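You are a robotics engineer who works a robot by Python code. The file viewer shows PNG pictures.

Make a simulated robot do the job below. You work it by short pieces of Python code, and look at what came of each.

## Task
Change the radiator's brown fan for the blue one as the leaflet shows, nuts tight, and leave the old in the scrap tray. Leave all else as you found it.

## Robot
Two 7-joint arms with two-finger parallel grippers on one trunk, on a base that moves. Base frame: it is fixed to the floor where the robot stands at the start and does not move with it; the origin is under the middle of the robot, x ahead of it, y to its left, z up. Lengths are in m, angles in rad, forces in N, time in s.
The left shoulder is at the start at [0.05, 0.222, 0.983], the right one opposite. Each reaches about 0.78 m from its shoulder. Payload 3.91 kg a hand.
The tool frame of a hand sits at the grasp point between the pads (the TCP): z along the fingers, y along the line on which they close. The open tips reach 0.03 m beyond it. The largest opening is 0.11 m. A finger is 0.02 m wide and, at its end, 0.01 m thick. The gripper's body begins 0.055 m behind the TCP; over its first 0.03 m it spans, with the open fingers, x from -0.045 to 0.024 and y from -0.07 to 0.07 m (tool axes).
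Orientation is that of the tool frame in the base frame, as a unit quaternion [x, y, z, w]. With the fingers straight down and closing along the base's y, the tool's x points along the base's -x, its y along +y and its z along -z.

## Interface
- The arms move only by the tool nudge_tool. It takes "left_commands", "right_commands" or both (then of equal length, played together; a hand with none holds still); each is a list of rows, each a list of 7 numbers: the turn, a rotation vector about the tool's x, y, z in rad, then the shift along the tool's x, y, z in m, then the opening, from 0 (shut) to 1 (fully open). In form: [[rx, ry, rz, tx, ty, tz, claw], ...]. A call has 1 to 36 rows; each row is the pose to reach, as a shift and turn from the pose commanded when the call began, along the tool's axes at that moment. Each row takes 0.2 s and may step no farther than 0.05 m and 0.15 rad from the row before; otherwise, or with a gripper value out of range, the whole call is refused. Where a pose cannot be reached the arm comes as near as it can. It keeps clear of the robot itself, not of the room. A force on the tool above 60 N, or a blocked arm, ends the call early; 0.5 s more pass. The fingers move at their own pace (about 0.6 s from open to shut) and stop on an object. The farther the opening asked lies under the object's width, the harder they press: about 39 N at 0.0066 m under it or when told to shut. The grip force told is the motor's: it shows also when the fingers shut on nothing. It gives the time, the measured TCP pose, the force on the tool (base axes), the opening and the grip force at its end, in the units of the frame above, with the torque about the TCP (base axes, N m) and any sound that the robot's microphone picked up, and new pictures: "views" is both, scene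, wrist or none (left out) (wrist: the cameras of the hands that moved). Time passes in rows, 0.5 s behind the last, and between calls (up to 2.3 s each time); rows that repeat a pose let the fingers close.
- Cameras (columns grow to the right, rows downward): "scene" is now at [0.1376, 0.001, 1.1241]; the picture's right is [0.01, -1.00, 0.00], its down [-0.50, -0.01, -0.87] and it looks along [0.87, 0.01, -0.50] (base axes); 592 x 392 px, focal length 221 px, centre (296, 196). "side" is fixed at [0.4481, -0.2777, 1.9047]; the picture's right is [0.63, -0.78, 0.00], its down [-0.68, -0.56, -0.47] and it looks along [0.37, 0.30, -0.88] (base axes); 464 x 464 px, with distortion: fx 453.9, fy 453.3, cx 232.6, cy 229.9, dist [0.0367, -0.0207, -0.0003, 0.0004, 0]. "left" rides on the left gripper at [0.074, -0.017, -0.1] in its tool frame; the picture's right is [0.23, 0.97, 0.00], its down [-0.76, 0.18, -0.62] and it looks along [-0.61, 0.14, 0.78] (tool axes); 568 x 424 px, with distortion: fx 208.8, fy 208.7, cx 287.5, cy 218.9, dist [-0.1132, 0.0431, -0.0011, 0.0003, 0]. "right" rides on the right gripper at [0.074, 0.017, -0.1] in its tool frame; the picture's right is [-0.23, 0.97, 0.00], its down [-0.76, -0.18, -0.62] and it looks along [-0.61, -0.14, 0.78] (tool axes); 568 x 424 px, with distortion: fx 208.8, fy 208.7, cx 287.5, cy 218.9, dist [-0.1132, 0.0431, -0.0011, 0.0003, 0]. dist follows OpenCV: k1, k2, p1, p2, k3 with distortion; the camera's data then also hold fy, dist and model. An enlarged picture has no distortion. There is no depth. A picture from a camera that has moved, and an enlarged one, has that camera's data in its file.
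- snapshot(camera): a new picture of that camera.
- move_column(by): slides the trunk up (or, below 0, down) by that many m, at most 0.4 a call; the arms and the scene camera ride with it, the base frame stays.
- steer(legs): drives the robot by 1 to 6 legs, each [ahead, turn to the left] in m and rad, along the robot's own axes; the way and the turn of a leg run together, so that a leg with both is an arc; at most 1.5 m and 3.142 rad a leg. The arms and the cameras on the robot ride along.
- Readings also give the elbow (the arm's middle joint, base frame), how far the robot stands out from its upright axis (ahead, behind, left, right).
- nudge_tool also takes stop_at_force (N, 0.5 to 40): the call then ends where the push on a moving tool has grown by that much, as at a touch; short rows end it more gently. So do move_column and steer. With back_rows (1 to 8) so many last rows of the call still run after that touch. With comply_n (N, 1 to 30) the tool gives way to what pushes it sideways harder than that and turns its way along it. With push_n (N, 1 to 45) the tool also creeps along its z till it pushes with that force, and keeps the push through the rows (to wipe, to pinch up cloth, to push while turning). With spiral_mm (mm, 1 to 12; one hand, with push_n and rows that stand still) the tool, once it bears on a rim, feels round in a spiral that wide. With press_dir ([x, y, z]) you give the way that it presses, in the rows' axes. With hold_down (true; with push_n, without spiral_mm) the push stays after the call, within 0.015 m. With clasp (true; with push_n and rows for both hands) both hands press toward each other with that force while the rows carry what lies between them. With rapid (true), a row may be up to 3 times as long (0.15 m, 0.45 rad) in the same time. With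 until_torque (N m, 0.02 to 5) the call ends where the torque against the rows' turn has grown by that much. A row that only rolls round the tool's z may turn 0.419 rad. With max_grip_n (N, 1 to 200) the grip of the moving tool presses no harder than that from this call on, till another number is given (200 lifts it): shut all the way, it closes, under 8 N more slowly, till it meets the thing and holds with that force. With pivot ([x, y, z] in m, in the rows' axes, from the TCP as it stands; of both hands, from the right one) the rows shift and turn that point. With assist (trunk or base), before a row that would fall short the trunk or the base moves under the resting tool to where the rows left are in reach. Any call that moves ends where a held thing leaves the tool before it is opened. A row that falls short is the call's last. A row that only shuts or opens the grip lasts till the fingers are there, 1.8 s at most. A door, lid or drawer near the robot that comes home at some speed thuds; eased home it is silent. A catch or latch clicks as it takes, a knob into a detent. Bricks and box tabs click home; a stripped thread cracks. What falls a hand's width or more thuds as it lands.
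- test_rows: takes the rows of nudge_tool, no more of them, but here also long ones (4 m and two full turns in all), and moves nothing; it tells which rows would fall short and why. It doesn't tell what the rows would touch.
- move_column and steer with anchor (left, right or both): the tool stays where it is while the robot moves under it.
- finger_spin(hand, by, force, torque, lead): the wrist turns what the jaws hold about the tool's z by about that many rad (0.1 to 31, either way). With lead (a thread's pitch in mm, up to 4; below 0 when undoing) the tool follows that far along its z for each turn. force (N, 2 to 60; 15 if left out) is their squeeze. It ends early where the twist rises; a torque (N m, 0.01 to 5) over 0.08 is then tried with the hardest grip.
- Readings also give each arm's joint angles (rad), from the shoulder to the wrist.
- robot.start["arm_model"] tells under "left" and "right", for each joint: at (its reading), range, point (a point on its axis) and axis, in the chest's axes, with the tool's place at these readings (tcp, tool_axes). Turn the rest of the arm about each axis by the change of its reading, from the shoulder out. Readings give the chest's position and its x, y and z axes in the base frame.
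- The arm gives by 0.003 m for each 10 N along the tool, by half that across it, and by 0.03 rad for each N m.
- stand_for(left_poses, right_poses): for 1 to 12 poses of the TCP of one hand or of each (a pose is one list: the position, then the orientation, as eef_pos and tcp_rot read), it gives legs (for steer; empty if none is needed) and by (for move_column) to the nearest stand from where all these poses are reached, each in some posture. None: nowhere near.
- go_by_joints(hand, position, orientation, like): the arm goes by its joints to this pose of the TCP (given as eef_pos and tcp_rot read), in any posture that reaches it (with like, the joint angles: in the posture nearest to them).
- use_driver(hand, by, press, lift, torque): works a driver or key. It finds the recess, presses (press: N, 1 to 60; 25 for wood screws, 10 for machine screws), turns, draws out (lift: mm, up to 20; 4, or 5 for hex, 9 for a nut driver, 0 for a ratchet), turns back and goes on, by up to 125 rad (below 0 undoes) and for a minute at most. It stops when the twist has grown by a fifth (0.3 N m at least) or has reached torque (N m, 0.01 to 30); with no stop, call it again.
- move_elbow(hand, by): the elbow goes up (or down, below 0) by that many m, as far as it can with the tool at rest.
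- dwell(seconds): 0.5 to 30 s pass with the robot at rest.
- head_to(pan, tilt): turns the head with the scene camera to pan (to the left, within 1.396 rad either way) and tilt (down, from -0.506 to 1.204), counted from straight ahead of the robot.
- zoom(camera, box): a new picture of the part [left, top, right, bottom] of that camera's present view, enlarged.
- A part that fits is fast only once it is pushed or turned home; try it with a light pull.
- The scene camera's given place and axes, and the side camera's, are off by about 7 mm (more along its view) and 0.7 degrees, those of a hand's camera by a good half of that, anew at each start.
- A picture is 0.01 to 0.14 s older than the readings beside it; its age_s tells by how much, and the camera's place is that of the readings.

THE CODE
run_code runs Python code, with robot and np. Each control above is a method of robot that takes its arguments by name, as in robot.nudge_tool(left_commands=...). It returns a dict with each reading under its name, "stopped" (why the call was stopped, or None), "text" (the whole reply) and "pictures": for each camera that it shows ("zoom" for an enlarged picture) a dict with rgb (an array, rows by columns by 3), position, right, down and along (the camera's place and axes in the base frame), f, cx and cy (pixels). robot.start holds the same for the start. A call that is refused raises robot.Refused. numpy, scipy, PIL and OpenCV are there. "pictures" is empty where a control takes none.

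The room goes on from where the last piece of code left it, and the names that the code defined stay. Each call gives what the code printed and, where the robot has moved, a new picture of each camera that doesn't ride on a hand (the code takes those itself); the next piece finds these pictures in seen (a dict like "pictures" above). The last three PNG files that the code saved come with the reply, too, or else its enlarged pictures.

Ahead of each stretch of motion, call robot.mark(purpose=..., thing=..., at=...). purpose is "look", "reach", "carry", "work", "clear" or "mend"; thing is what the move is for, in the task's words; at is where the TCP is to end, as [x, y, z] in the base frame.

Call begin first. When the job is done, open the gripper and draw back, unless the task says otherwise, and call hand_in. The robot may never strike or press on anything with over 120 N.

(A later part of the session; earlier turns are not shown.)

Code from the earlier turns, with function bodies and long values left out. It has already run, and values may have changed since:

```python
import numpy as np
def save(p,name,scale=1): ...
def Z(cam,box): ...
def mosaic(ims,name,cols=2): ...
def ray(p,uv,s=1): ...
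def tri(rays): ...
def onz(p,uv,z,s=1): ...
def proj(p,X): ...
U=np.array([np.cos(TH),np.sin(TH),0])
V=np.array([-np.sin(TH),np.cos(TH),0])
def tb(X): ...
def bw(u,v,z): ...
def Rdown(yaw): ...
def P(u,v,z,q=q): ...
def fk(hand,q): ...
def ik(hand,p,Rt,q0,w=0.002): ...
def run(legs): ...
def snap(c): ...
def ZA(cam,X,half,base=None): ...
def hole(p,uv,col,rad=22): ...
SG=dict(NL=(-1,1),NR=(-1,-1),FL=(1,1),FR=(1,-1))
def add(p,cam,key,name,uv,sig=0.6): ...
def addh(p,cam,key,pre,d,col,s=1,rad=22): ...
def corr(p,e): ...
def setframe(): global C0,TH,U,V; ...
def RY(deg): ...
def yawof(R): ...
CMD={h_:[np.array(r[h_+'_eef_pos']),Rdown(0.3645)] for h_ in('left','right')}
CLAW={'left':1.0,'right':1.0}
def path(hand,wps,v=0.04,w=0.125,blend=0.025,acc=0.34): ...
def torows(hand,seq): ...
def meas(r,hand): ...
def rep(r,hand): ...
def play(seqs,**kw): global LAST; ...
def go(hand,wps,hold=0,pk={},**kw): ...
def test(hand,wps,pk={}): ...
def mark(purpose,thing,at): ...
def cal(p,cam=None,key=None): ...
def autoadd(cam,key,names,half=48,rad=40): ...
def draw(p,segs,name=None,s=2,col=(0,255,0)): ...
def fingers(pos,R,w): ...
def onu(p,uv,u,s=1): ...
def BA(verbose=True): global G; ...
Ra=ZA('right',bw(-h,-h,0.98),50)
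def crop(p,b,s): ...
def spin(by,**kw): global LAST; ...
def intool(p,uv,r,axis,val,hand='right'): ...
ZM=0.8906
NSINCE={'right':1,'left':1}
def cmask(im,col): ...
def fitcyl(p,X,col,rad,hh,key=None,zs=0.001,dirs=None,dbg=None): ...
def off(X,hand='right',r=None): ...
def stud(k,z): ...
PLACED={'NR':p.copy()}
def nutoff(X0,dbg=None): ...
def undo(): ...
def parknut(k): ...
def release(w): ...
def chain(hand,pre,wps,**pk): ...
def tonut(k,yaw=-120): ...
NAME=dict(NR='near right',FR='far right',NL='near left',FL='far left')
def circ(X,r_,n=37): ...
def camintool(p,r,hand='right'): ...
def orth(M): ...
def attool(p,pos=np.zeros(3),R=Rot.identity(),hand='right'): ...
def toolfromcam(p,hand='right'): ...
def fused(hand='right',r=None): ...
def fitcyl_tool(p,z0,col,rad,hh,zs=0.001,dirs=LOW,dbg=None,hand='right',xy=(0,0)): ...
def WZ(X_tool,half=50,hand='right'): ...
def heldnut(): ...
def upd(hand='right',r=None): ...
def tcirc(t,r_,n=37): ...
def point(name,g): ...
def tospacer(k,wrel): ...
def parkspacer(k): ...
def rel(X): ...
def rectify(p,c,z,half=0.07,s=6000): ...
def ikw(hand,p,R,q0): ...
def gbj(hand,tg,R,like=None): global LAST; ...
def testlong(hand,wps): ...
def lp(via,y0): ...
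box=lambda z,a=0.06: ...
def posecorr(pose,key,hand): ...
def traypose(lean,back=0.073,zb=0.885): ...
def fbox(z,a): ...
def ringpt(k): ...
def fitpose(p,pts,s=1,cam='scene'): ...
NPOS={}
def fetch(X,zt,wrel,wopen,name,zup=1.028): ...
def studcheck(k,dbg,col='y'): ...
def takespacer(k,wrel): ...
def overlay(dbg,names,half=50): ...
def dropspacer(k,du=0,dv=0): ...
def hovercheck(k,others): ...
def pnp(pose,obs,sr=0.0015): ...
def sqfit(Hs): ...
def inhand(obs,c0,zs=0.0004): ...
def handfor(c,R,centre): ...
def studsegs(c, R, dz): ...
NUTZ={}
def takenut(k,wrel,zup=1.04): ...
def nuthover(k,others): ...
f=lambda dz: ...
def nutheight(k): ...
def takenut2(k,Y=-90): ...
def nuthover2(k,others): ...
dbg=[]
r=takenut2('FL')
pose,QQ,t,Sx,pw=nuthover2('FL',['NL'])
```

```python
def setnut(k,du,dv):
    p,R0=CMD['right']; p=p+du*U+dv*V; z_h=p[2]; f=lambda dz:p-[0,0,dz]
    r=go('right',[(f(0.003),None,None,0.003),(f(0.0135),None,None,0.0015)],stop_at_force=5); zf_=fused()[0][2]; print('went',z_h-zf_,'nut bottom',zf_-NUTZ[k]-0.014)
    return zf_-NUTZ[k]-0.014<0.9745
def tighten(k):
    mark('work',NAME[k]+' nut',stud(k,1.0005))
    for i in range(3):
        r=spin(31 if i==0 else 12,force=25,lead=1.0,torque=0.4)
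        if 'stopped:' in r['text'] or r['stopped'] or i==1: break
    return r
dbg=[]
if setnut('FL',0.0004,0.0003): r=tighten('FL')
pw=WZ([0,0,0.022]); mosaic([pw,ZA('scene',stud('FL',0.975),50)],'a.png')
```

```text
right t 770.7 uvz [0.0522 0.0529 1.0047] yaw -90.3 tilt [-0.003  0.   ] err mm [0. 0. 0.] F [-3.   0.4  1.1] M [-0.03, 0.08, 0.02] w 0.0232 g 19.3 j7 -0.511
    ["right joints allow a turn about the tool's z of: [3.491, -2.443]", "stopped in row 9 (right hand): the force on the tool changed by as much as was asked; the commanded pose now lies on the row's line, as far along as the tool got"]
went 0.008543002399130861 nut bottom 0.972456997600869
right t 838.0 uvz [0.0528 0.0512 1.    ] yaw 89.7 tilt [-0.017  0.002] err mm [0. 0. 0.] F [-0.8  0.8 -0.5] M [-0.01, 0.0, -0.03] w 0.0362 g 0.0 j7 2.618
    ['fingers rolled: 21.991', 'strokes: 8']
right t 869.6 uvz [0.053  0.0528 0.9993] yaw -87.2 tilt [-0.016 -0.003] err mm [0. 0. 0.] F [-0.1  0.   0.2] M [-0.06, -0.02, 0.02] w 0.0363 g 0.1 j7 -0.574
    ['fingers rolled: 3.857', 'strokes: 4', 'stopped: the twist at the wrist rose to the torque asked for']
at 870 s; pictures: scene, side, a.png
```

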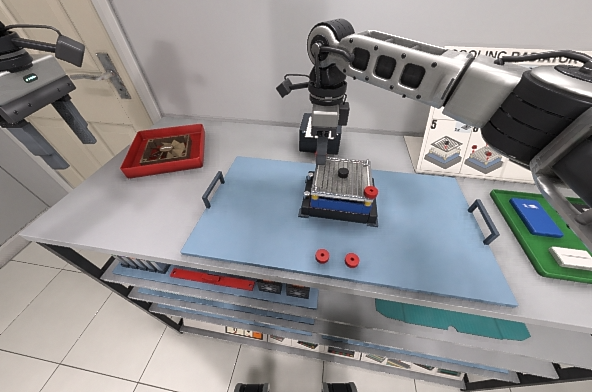

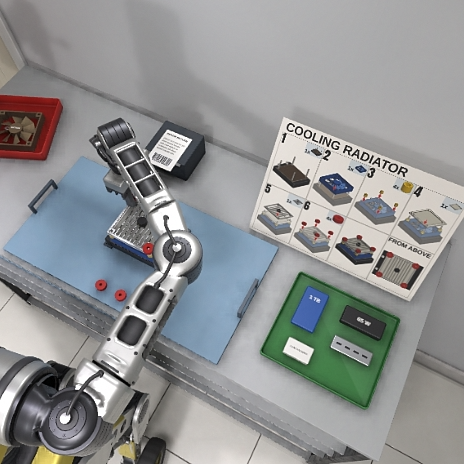

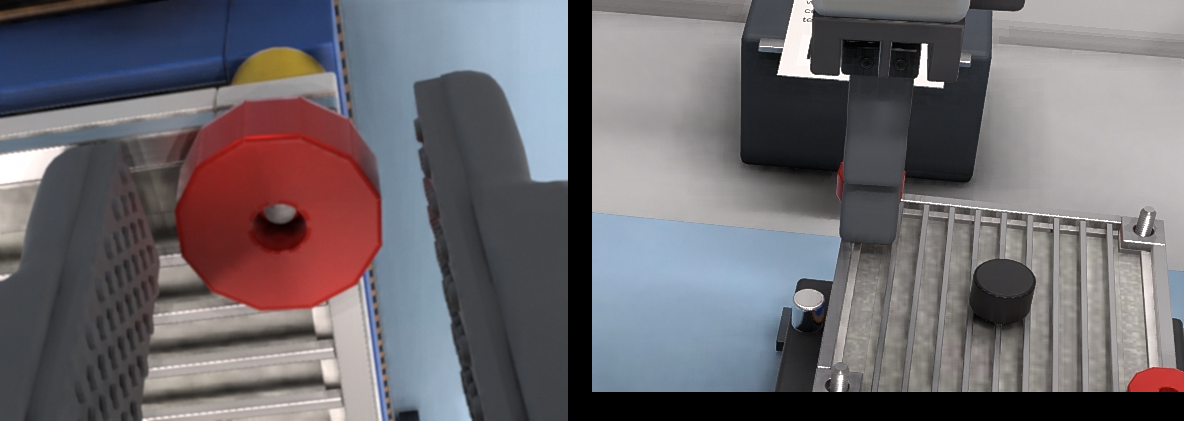

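```python
dbg=[]; r=takenut2('NL'); pose,QQ,t,Sx,pw=nuthover2('NL',['FL']); mosaic(dbg,'a.png',3)
```

```text
right t 872.6 uvz [-0.1574  0.0256  0.9251] yaw -89.5 tilt [-0.003 -0.003] err mm [0.9 1.  0.5] F [-0.4  0.1 -0.7] M [0.01, -0.04, -0.04] w 0.0369 g 0.1 j7 0.201
    ["right joints allow a turn about the tool's z of: [2.793, -3.142]"]
  fused uvz [-0.1577  0.0248  0.925 ] cmd est [-0.1581  0.0247  0.9247]
nut in tool [ 0.0007 -0.0015  0.0196] 1.063953730638234
right t 876.2 uvz [-0.0521  0.0505  1.0145] yaw -90.1 tilt [ 0.001 -0.002] err mm [ 0.4 -2.  -0.1] F [-0.   0.5  0.9] M [0.04, 0.01, 0.0] w 0.0234 g 18.7 j7 -0.124
    ["right joints allow a turn about the tool's z of: [3.142, -2.793]"]
pose [-0.0525  0.0514  1.0144] held [ 0.0003 -0.0004  0.0196] 0.9405523478732006 nut-stud mm [-0.3 -0.8  2.8]
at 876 s; pictures: scene, side, b.png, a.png
```

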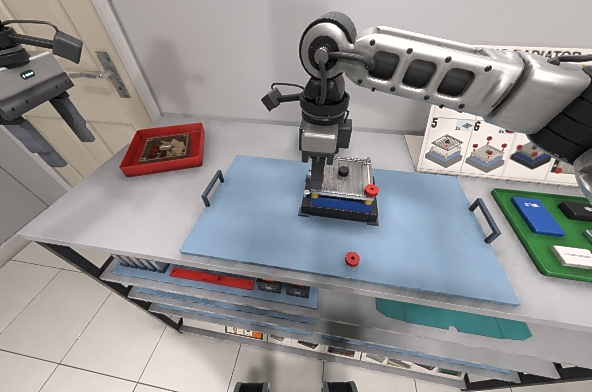

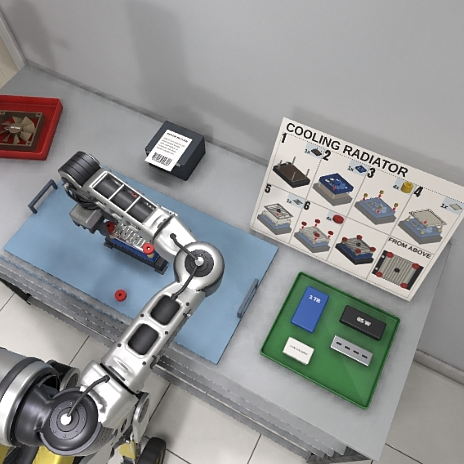

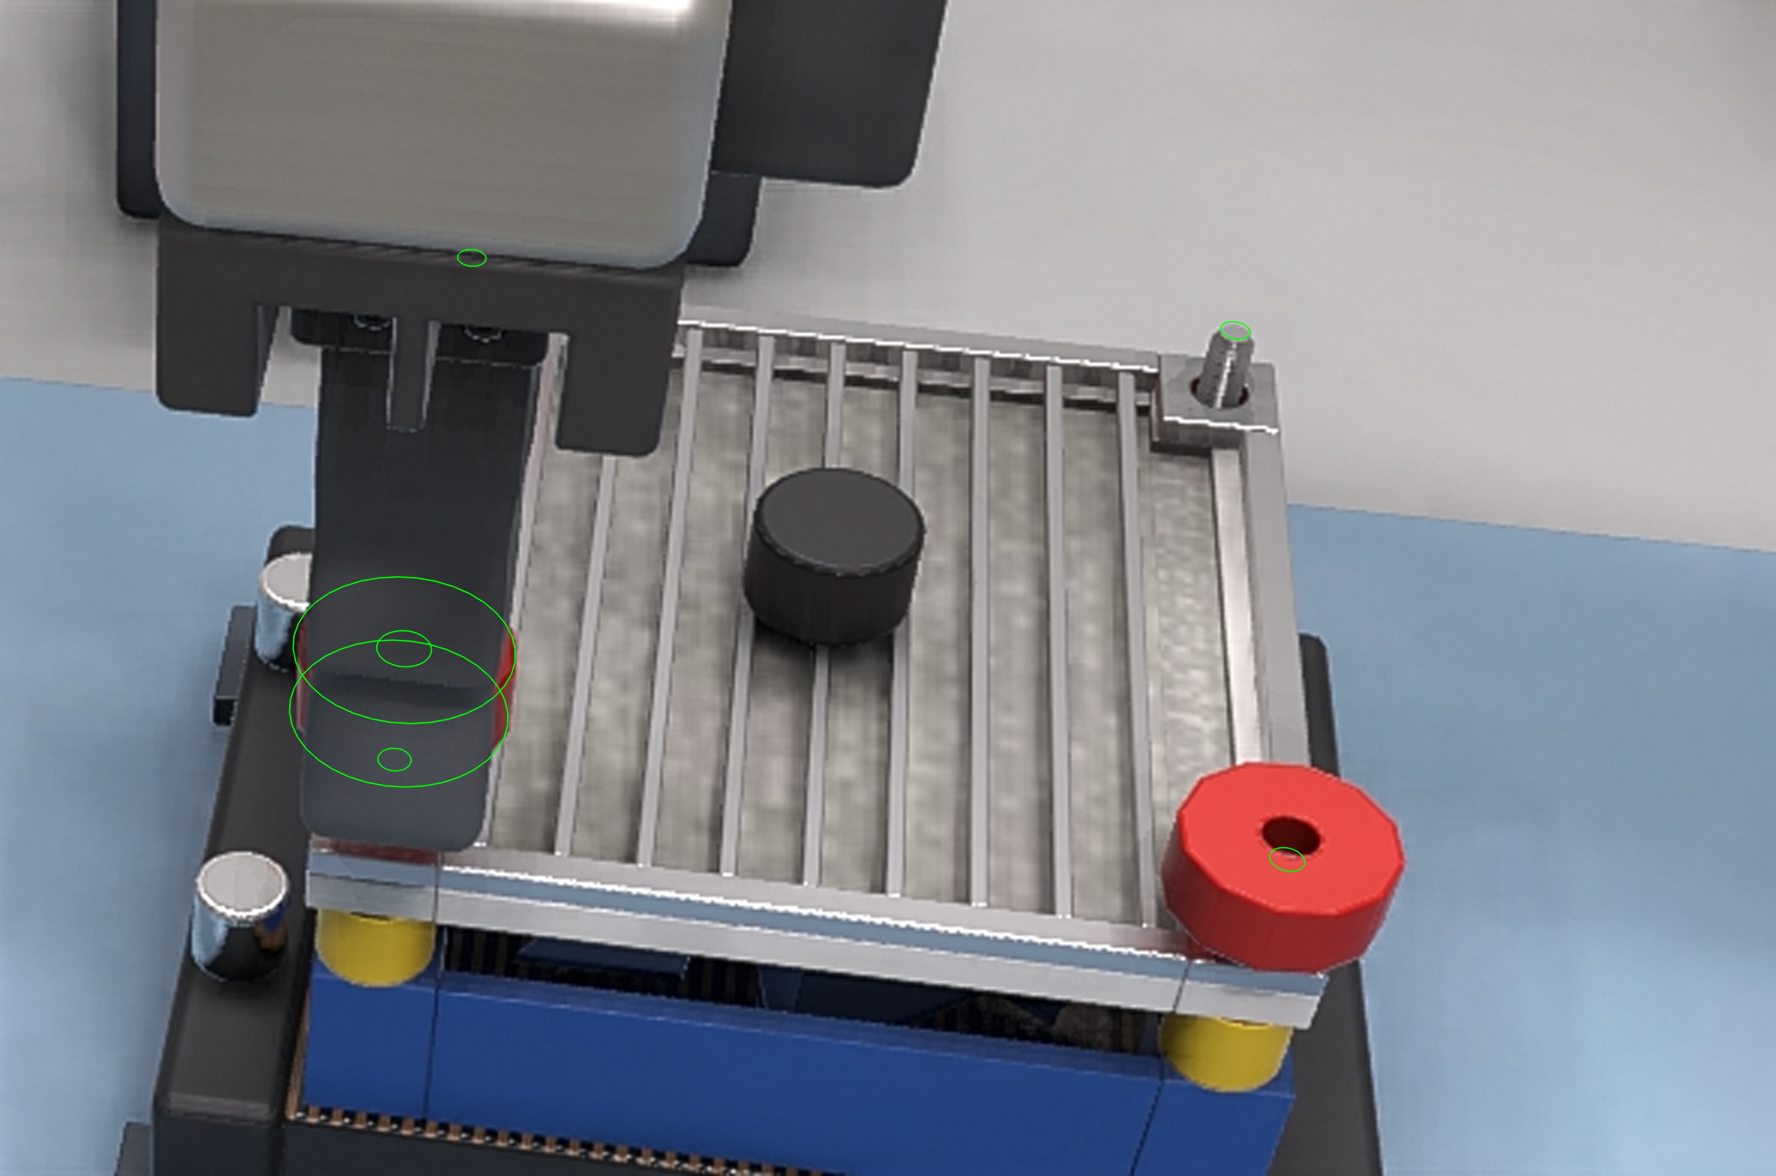

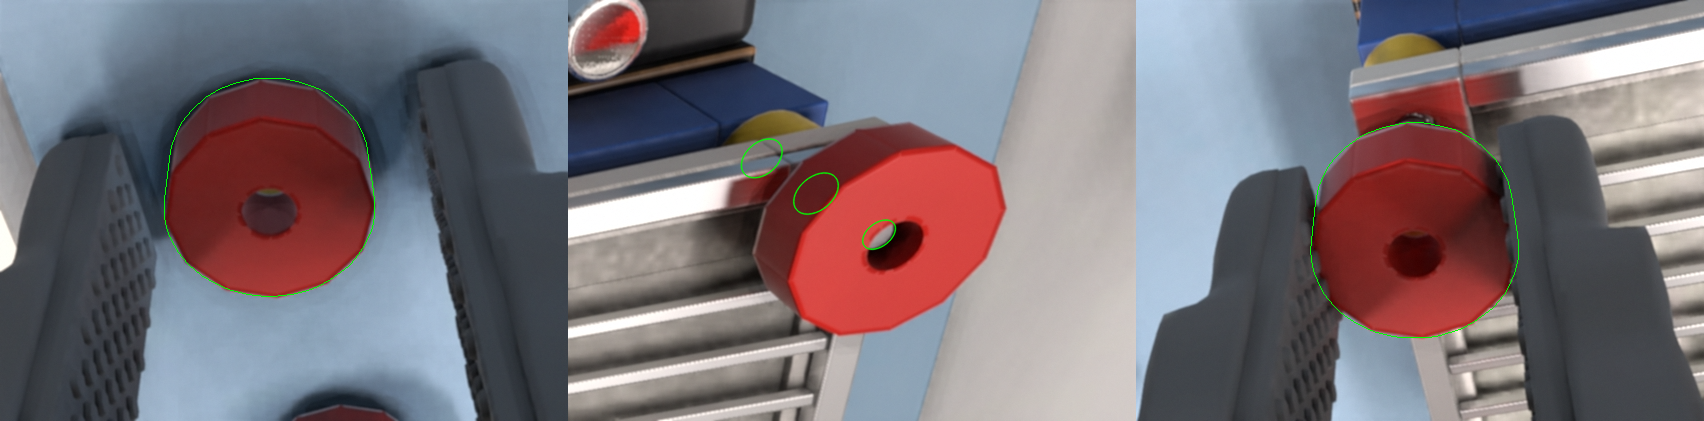

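```python
dbg=[]
ok=setnut('NL',0.0001,0.0006)
print(ok)
if ok:
    r=tighten('NL')
if dbg: mosaic(dbg,'a.png',3)
```

```text
right t 878.6 uvz [-0.0534  0.0523  1.0049] yaw -90.1 tilt [ 0.001 -0.002] err mm [0. 0. 0.] F [ 0.1 -0.4  0.7] M [-0.01, 0.02, 0.0] w 0.0234 g 19.3 j7 -0.122
    ["right joints allow a turn about the tool's z of: [3.142, -2.793]", "stopped in row 9 (right hand): the force on the tool changed by as much as was asked; the commanded pose now lies on the row's line, as far along as the tool got"]
went 0.009423331863911866 nut bottom 0.9715766681360881
True
right t 945.6 uvz [-0.0533  0.0521  1.0005] yaw 109.6 tilt [ 0.008 -0.012] err mm [0. 0. 0.] F [ 0.3 -0.2  0.2] M [-0.01, 0.01, 0.01] w 0.0373 g 0.0 j7 2.677
    ['fingers rolled: 21.642', 'strokes: 8']
right t 976.9 uvz [-0.052   0.0536  0.9996] yaw -92.3 tilt [ 0.004 -0.012] err mm [0. 0. 0.] F [-1.3  0.9  0.2] M [0.01, 0.0, -0.02] w 0.0375 g 0.0 j7 -0.082
    ['fingers rolled: 4.311', 'strokes: 4', 'stopped: the twist at the wrist rose to the torque asked for']
at 977 s; pictures: scene, side
```

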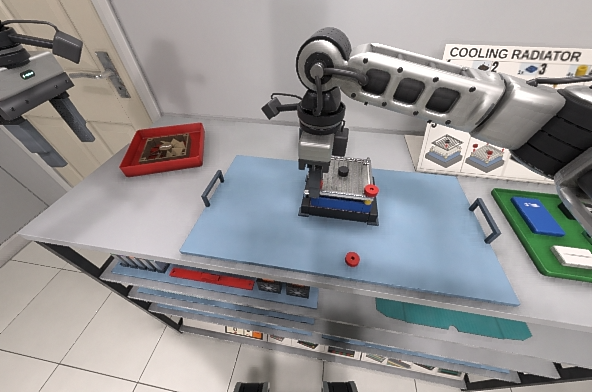

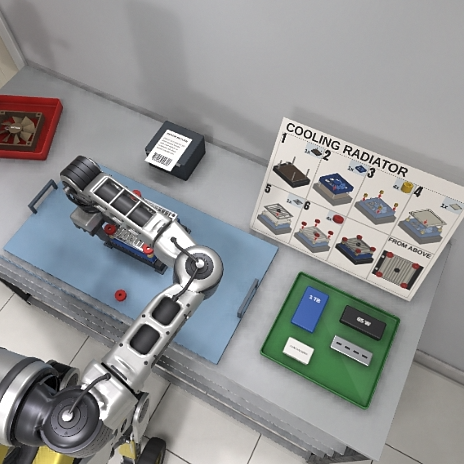

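```python
dbg=[]
r=takenut2('FR')
pose,QQ,t,Sx,pw=nuthover2('FR',['NR'])
if dbg: mosaic(dbg,'a.png',3)
```

```text
right t 979.5 uvz [-0.1595 -0.0289  0.9251] yaw -90.3 tilt [-0.001  0.004] err mm [-1.5  0.7  0.5] F [ 0.4 -0.7  0.2] M [0.01, -0.01, 0.01] w 0.037 g 0.1 j7 0.15
    ["right joints allow a turn about the tool's z of: [2.967, -3.142]"]
  fused uvz [-0.1601 -0.0293  0.926 ] cmd est [-0.1587 -0.0295  0.9251]
nut in tool [0.0007 0.0009 0.0202] 1.23166746646591
right t 983.4 uvz [ 0.0529 -0.0528  1.0147] yaw -90.3 tilt [-0.002 -0.004] err mm [ 0.4 -0.3 -0.5] F [-0.2 -0.5 -0.2] M [0.01, 0.0, 0.0] w 0.0235 g 18.9 j7 -0.571
    ["right joints allow a turn about the tool's z of: [3.491, -2.269]"]
pose [ 0.0527 -0.0529  1.0151] held [-0.001  -0.0001  0.0202] 1.482785506522596 nut-stud mm [ 0.1 -1.5  2.9]
at 983 s; pictures: scene, side, b.png, a.png
```

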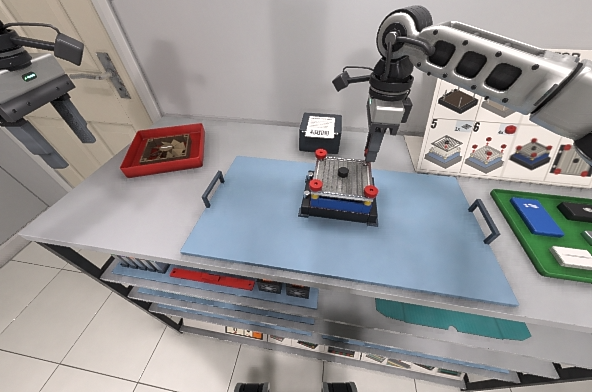

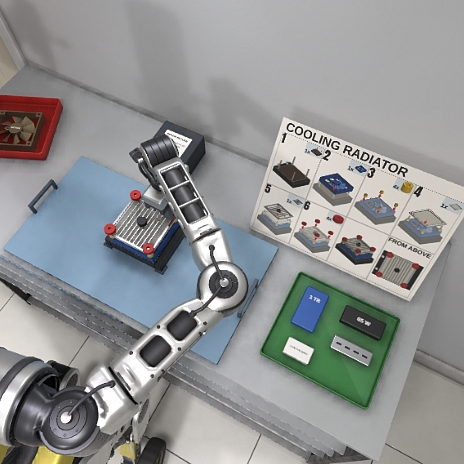

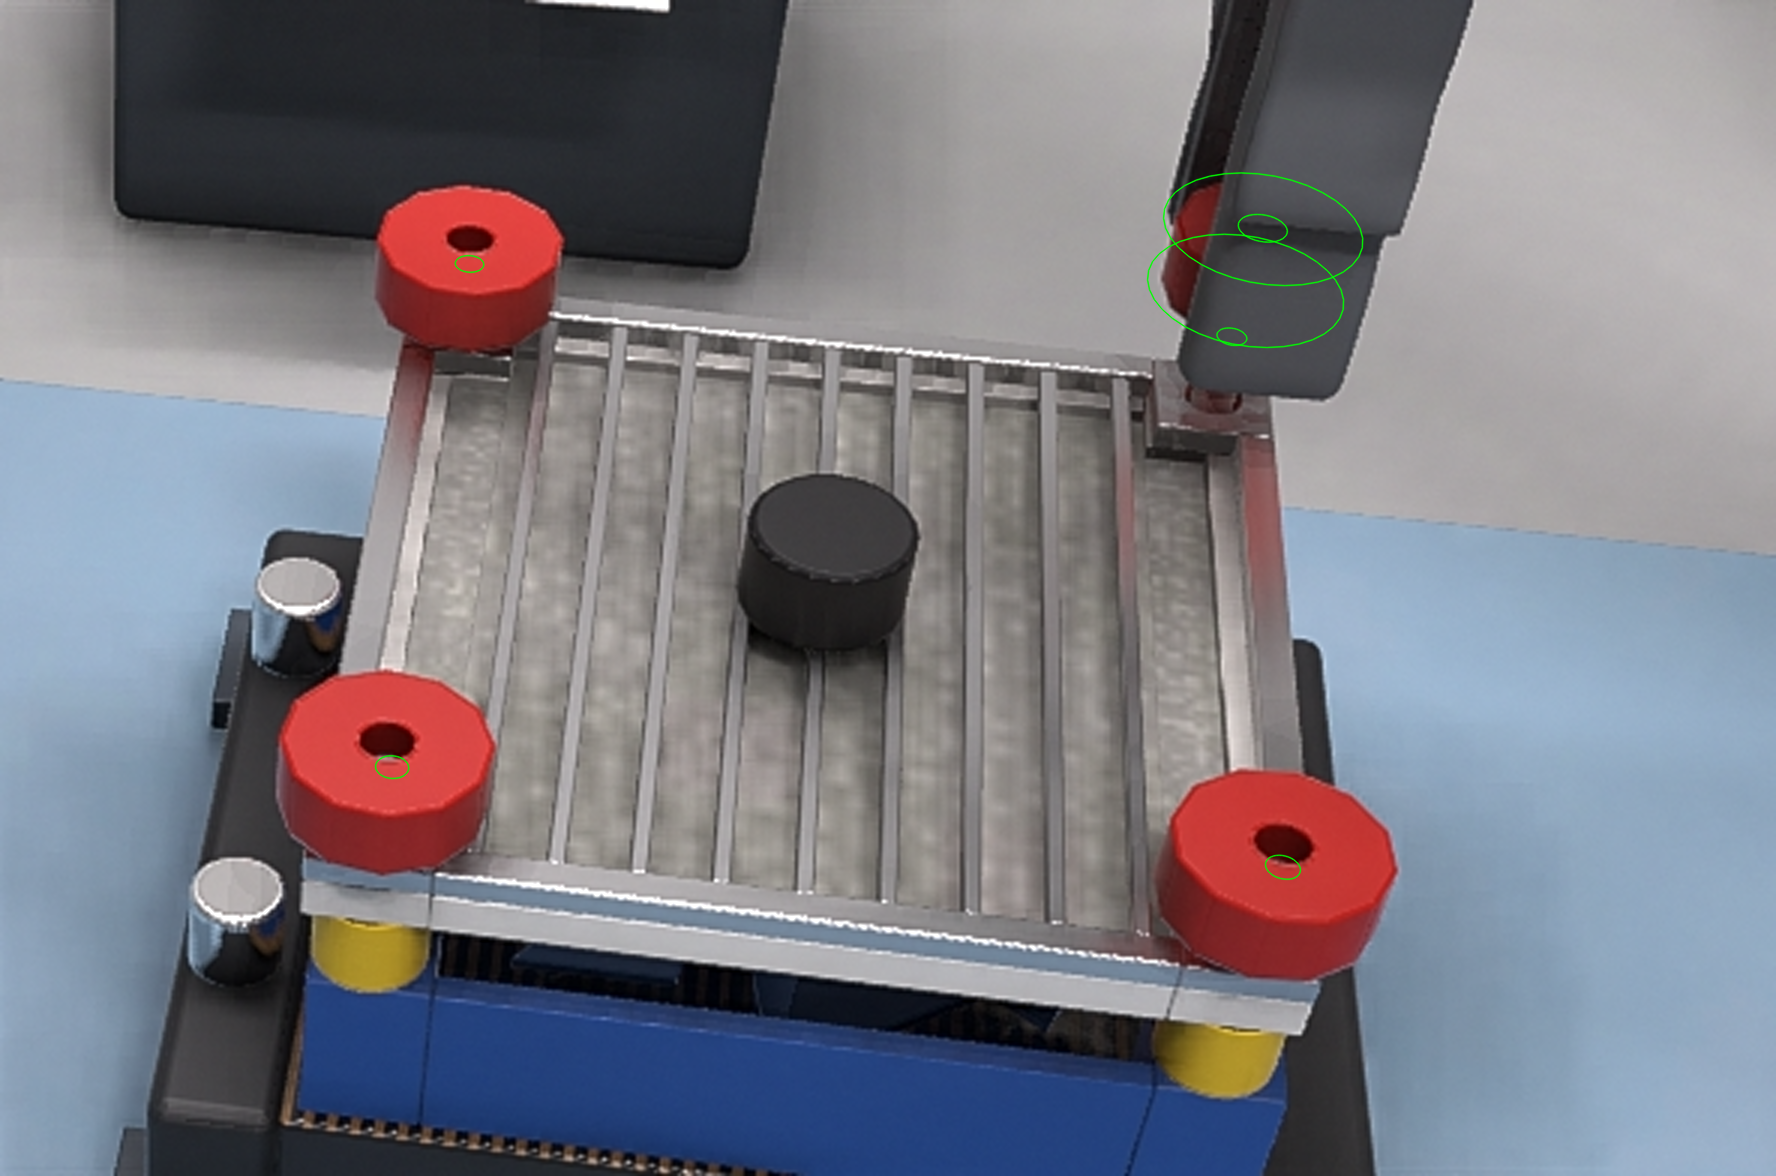

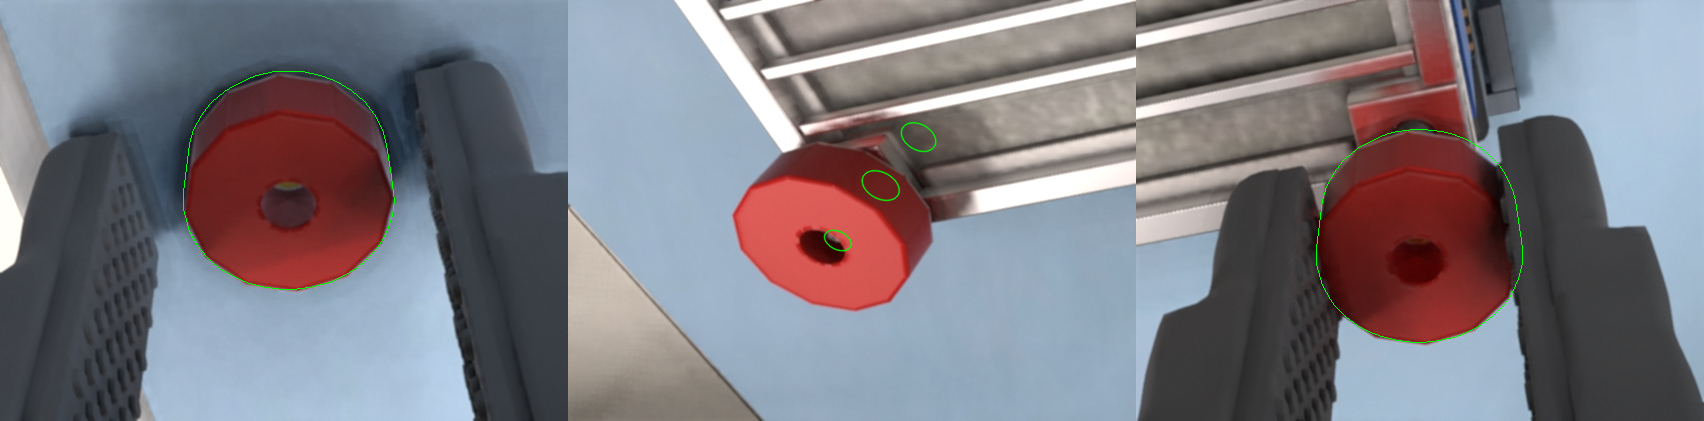

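```python
dbg=[]
ok=setnut('FR',-0.0001,0.0013)
print(ok)
if ok:
    r=tighten('FR')
if dbg: mosaic(dbg,'a.png',3)
```

```text
right t 986.0 uvz [ 0.0519 -0.0524  1.0067] yaw -90.3 tilt [-0.002 -0.001] err mm [0. 0. 0.] F [-0.  -0.1 -0.1] M [0.05, 0.05, 0.0] w 0.0235 g 18.9 j7 -0.567
    ["right joints allow a turn about the tool's z of: [3.491, -2.443]", "stopped in row 9 (right hand): the force on the tool changed by as much as was asked; the commanded pose now lies on the row's line, as far along as the tool got"]
went 0.008953465201494426 nut bottom 0.9720465347985054
True
right t 1053.0 uvz [ 0.0523 -0.0529  1.0006] yaw 90.1 tilt [0.008 0.009] err mm [0. 0. 0.] F [ 0.  -0.5 -0.2] M [-0.01, 0.0, -0.02] w 0.0375 g 0.2 j7 2.559
    ['fingers rolled: 21.991', 'strokes: 8']
right t 1083.9 uvz [ 0.0516 -0.0529  0.9997] yaw -90.1 tilt [0.005 0.009] err mm [0. 0. 0.] F [ 0.8 -0.2 -0.5] M [-0.01, 0.02, 0.0] w 0.0363 g 0.1 j7 -0.572
    ['fingers rolled: 4.014', 'strokes: 4', 'stopped: the twist at the wrist rose to the torque asked for']
at 1084 s; pictures: scene, side
```

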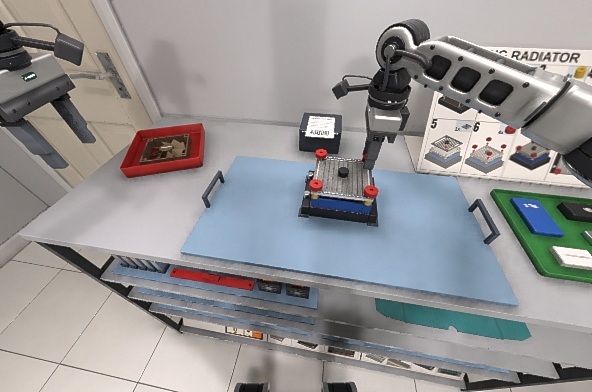

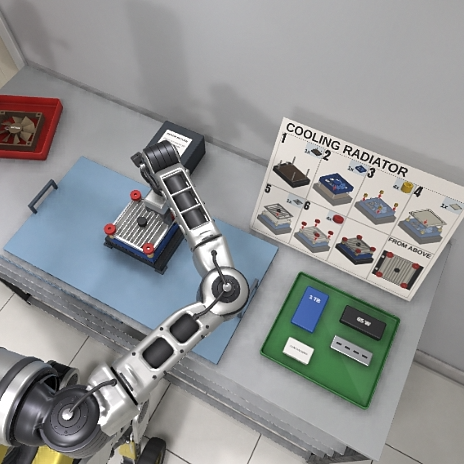

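```python
z1=robot.zoom(camera='side',box=[245,110,464,310])['pictures']['zoom']
save(z1,'a.png',2)
z2=ZA('scene',bw(0,0,0.95),60); save(z2,'b.png',2)
print(CMD, CLAW)
```

```text
{'left': [array([0.5018, 0.627 , 1.09  ]), Rotation.from_matrix(array([[ 0.3567, -0.9342, -0.    ],
                            [-0.9342, -0.3567, -0.    ],
                            [ 0.    ,  0.    , -1.    ]]))], 'right': [array([0.7746, 0.1674, 0.9997]), Rotation.from_matrix(array([[-0.1859,  0.9826,  0.0033],
                            [ 0.9825,  0.1858,  0.0103],
                            [ 0.0095,  0.0051, -0.9999]]))]} {'left': 0.5454545454545454, 'right': 0.33}
at 1084 s; pictures: a.png, b.png
```

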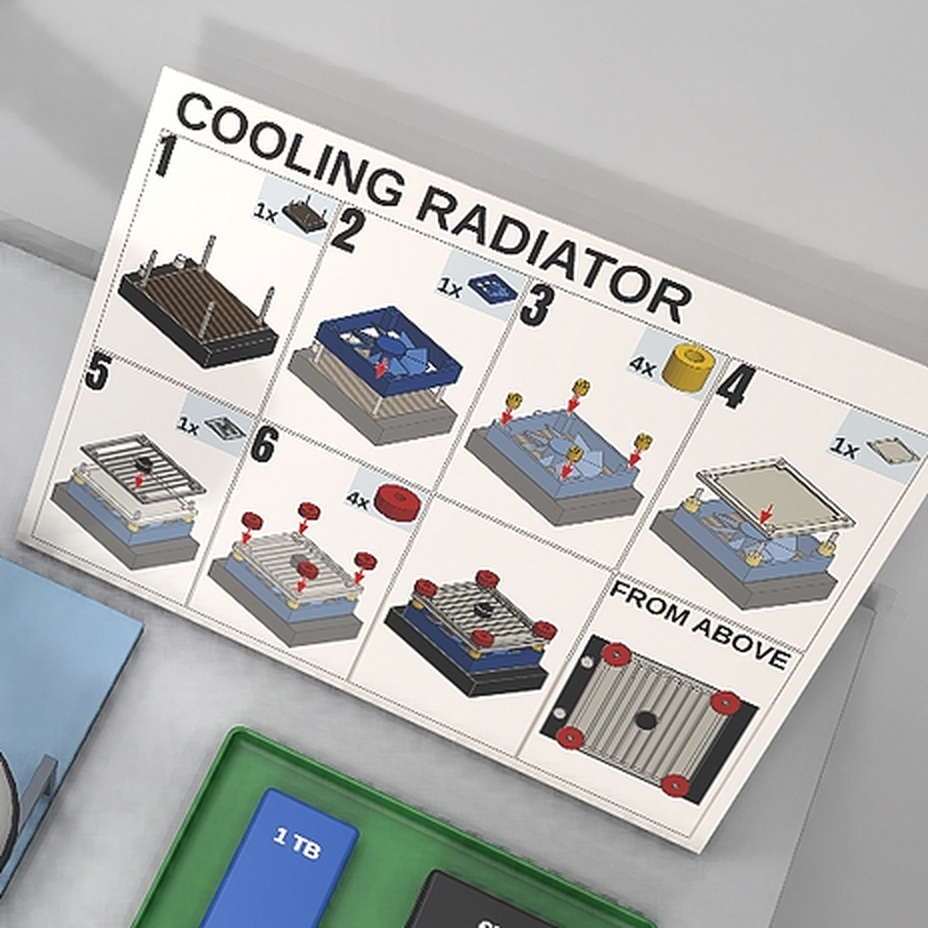

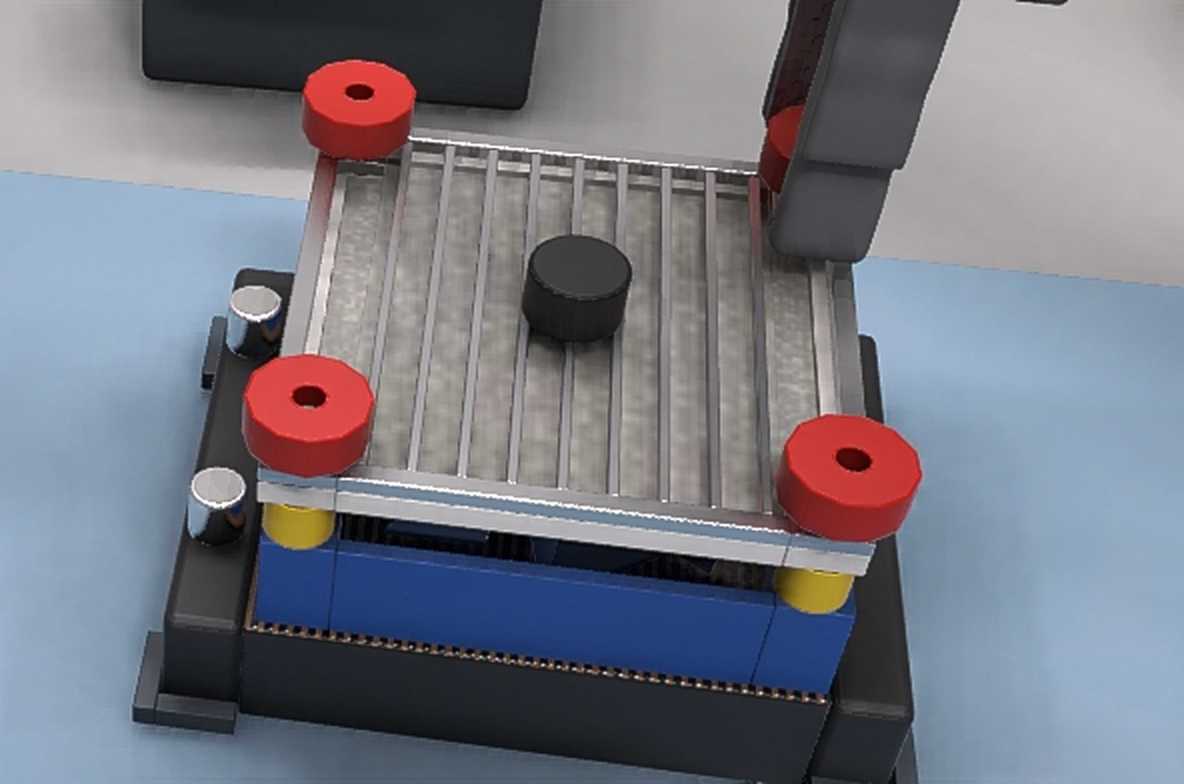

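```python
NSINCE['right']=2
CMD['right']=list(fused()); p,R0=CMD['right']
tg=bw(-0.11,-0.25,1.10)
wps=[(p+[0,0,0.014],None,0.042,0.02),(np.r_[p[:2],1.06],RY(-90),0.06),(tg,None,0.10)]
s=path('right',wps,blend=0.03)
tr=robot.test_rows(right_commands=torows('right',s)); print(tr['text'][:600])
```

```text
every row is in reach
at 1084 s; pictures: scene, side
```

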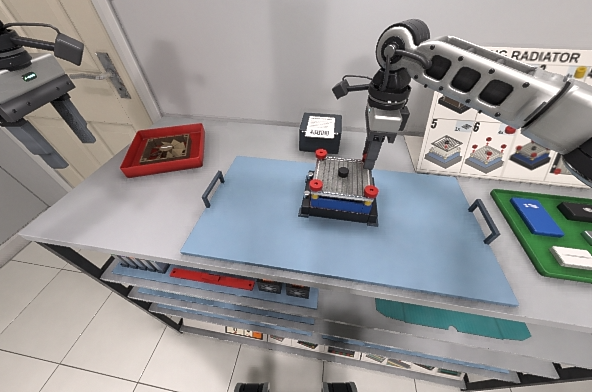

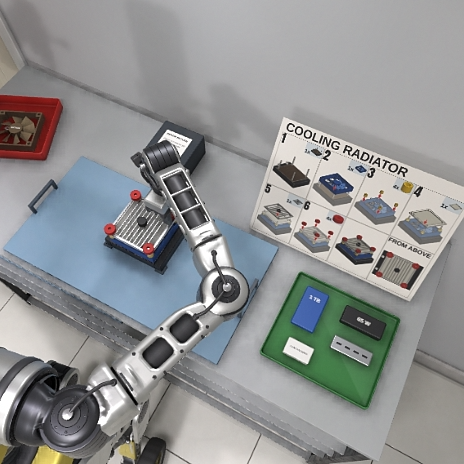

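```python
mark('clear','radiator',tg)
r=play({'right':s})
z2=ZA('scene',bw(0,0,0.95),60); save(z2,'a.png',2)
z3=ZA('side',bw(0,0,0.95),55); save(z3,'b.png',2)
z4=robot.zoom(camera='scene',box=[110,110,215,185])['pictures']['zoom']; save(z4,'c.png',2)
```

```text
right t 1086.5 uvz [-0.1085 -0.25    1.1002] yaw -90.3 tilt [ 0.003 -0.003] err mm [ 1.5 -0.   0.2] F [-0.   0.5  0.7] M [0.0, -0.06, 0.03] w 0.1004 g 0.0 j7 -0.588
    ["right joints allow a turn about the tool's z of: [3.491, -2.269]"]
at 1087 s; pictures: scene, side, a.png, b.png, c.png
```

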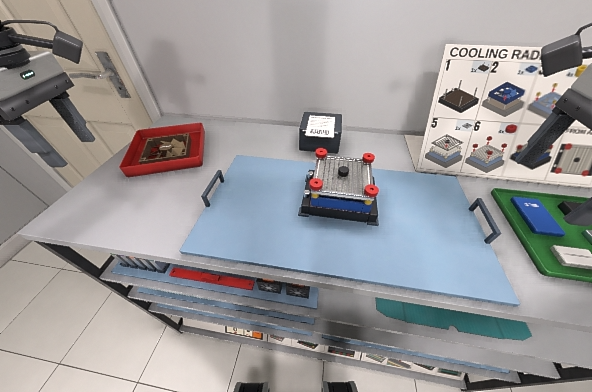

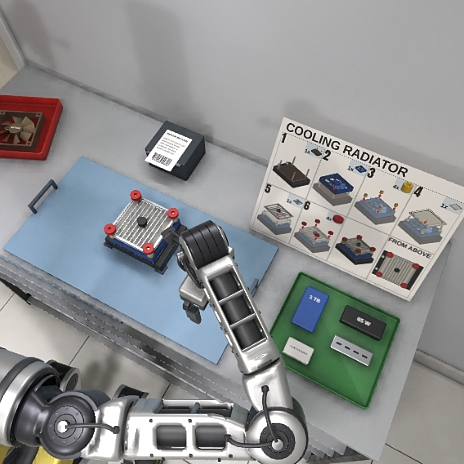

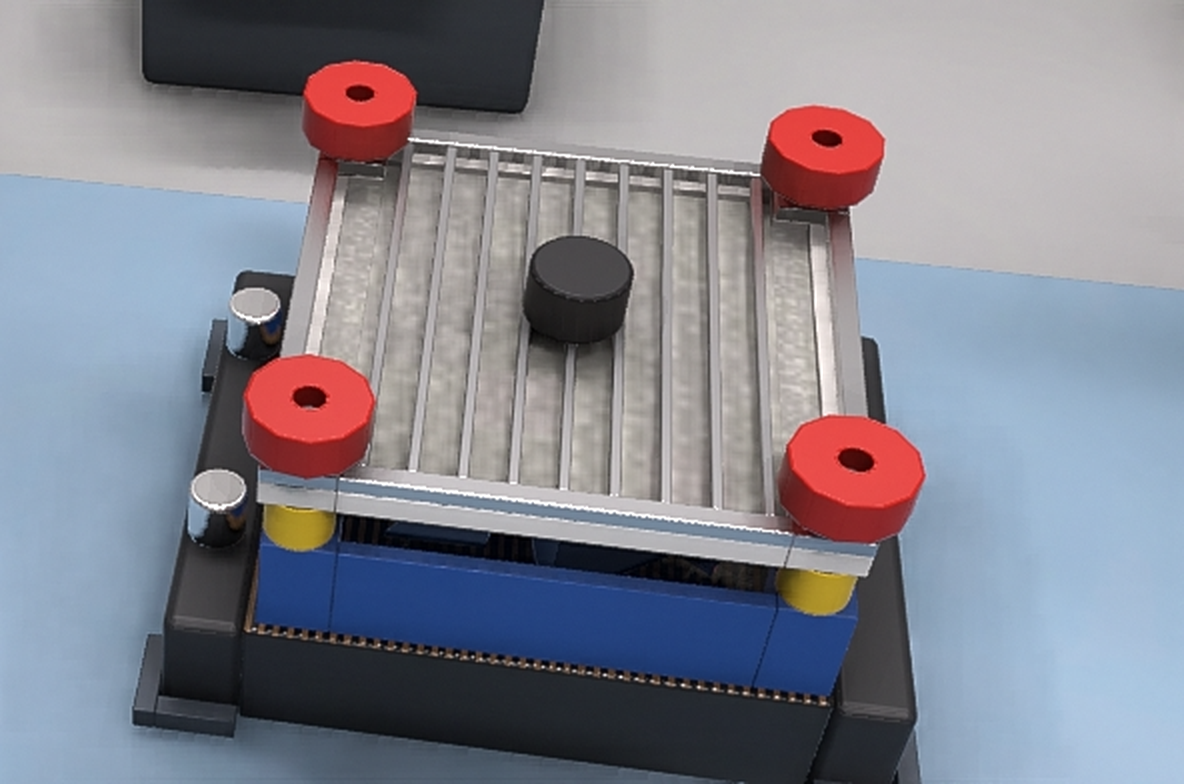

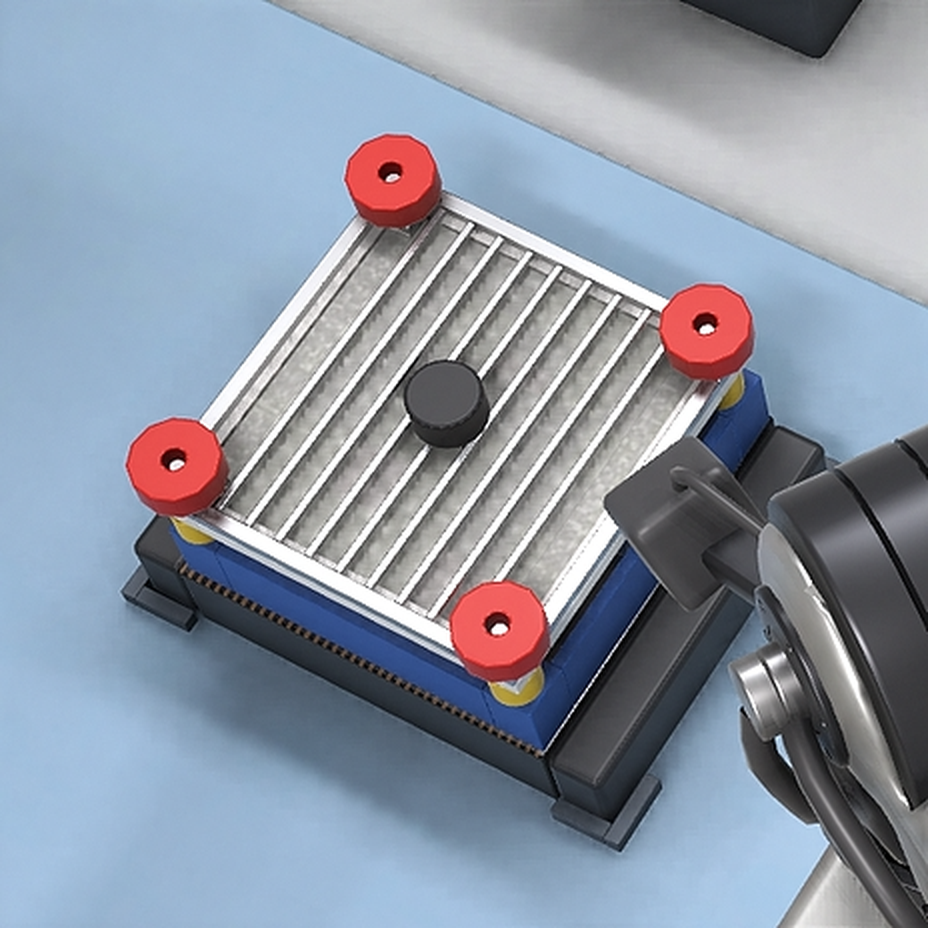

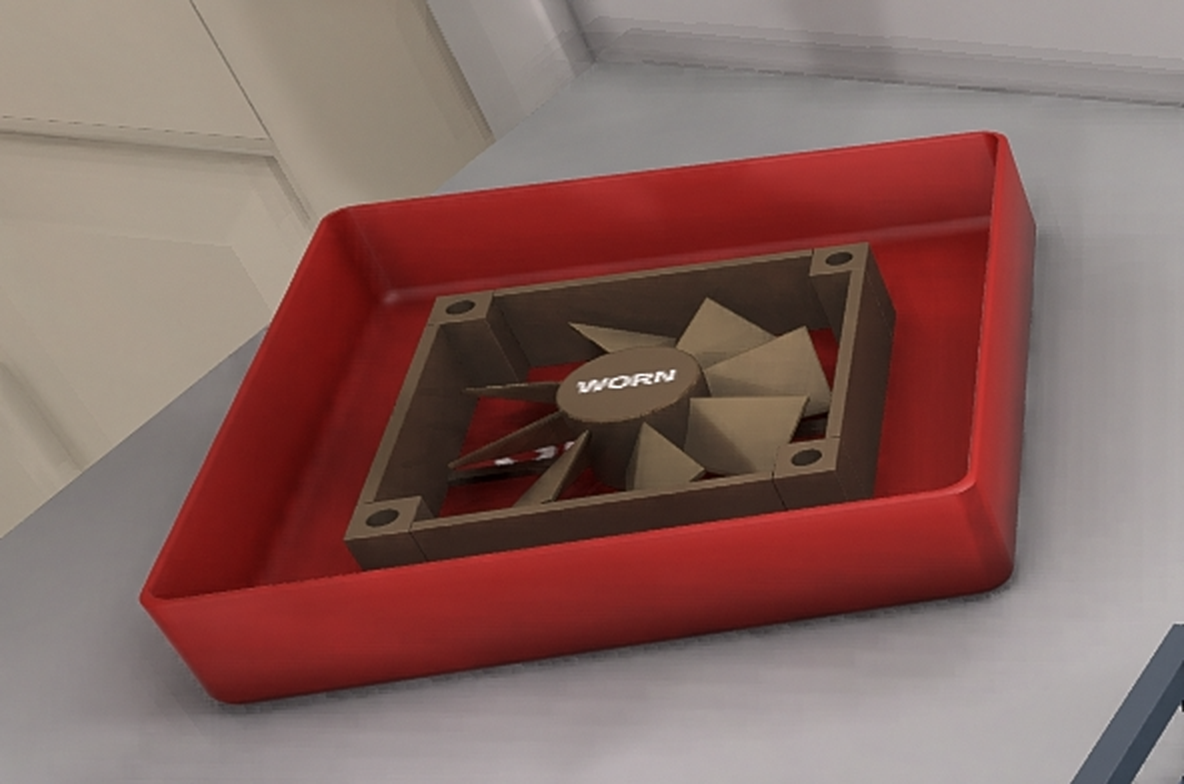

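```python
from PIL import Image
a=robot.start['pictures']['side']['rgb']; b=robot.snapshot(camera='side')['pictures']['side']['rgb']
d=np.clip(np.abs(a.astype(int)-b.astype(int))*2,0,255).astype(np.uint8)
Image.fromarray(np.hstack([a,b,d])).resize((464*3*3//2,464*3//2),Image.LANCZOS).save('a.png')
ca=a[175:290,90:200]; cb=b[175:290,90:200]
Image.fromarray(np.hstack([ca,cb])).resize((220*6,115*6),Image.BICUBIC).save('b.png')
# nut heights: overlay circles at the start height
Sx=ZA('scene',bw(0,0,0.975),55)
draw(cal(Sx),[circ(stud(j,0.9815),0.013) for j in SG]+[circ(stud(j,0.9815),0.0032) for j in SG],'c.png',2)
```

```text
at 1087 s; pictures: b.png, c.png
```

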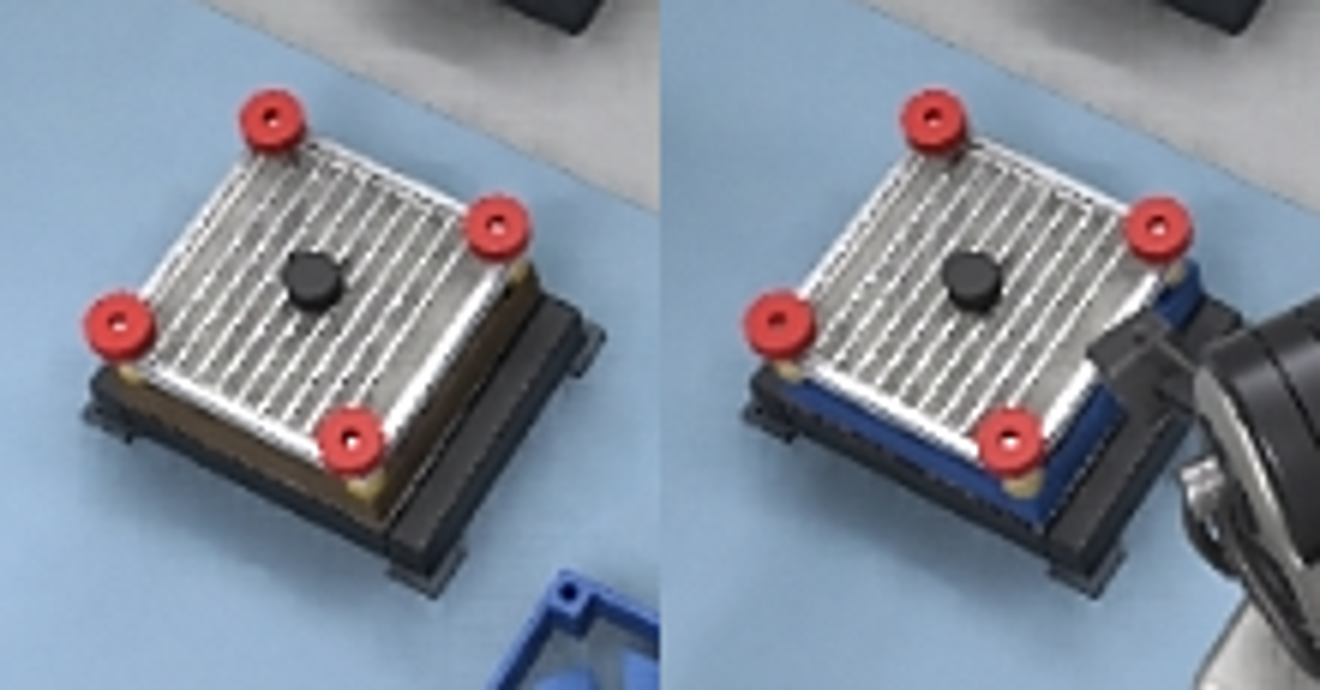

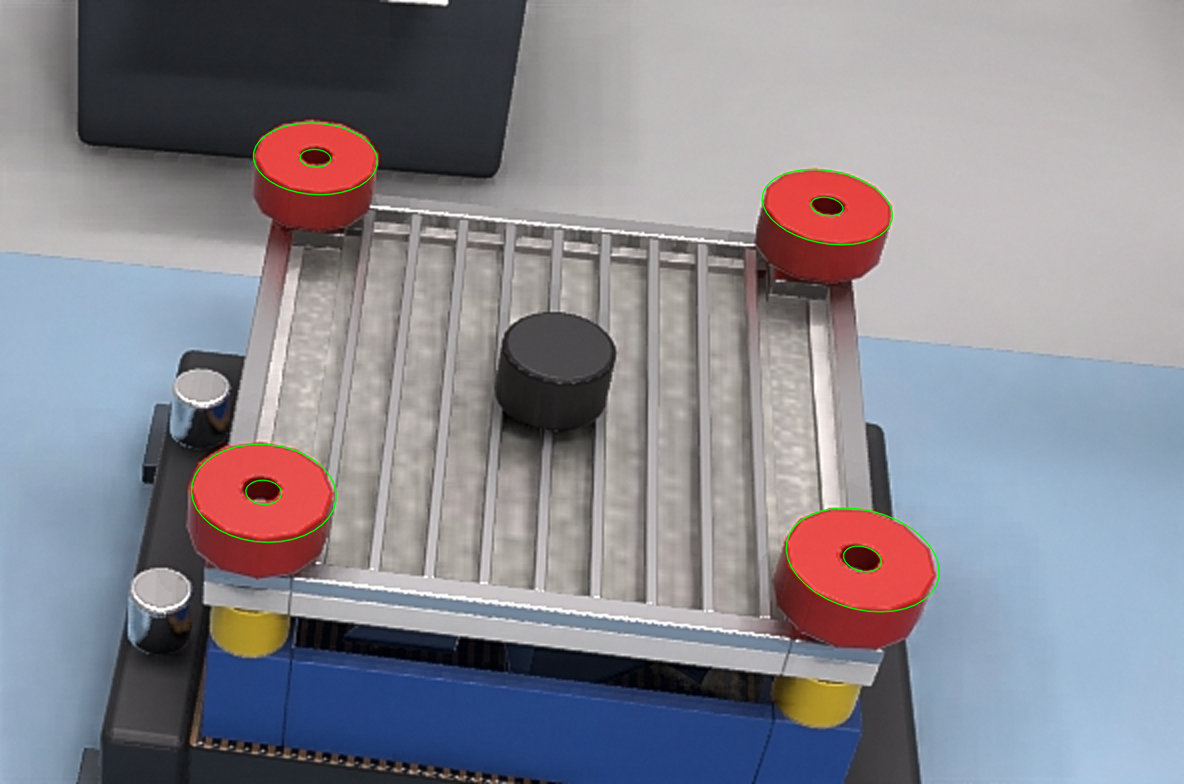

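```python
Image.fromarray(np.hstack([a,b,d])).save('cmp.png')
```

```text
at 1087 s; pictures: cmp.png
```

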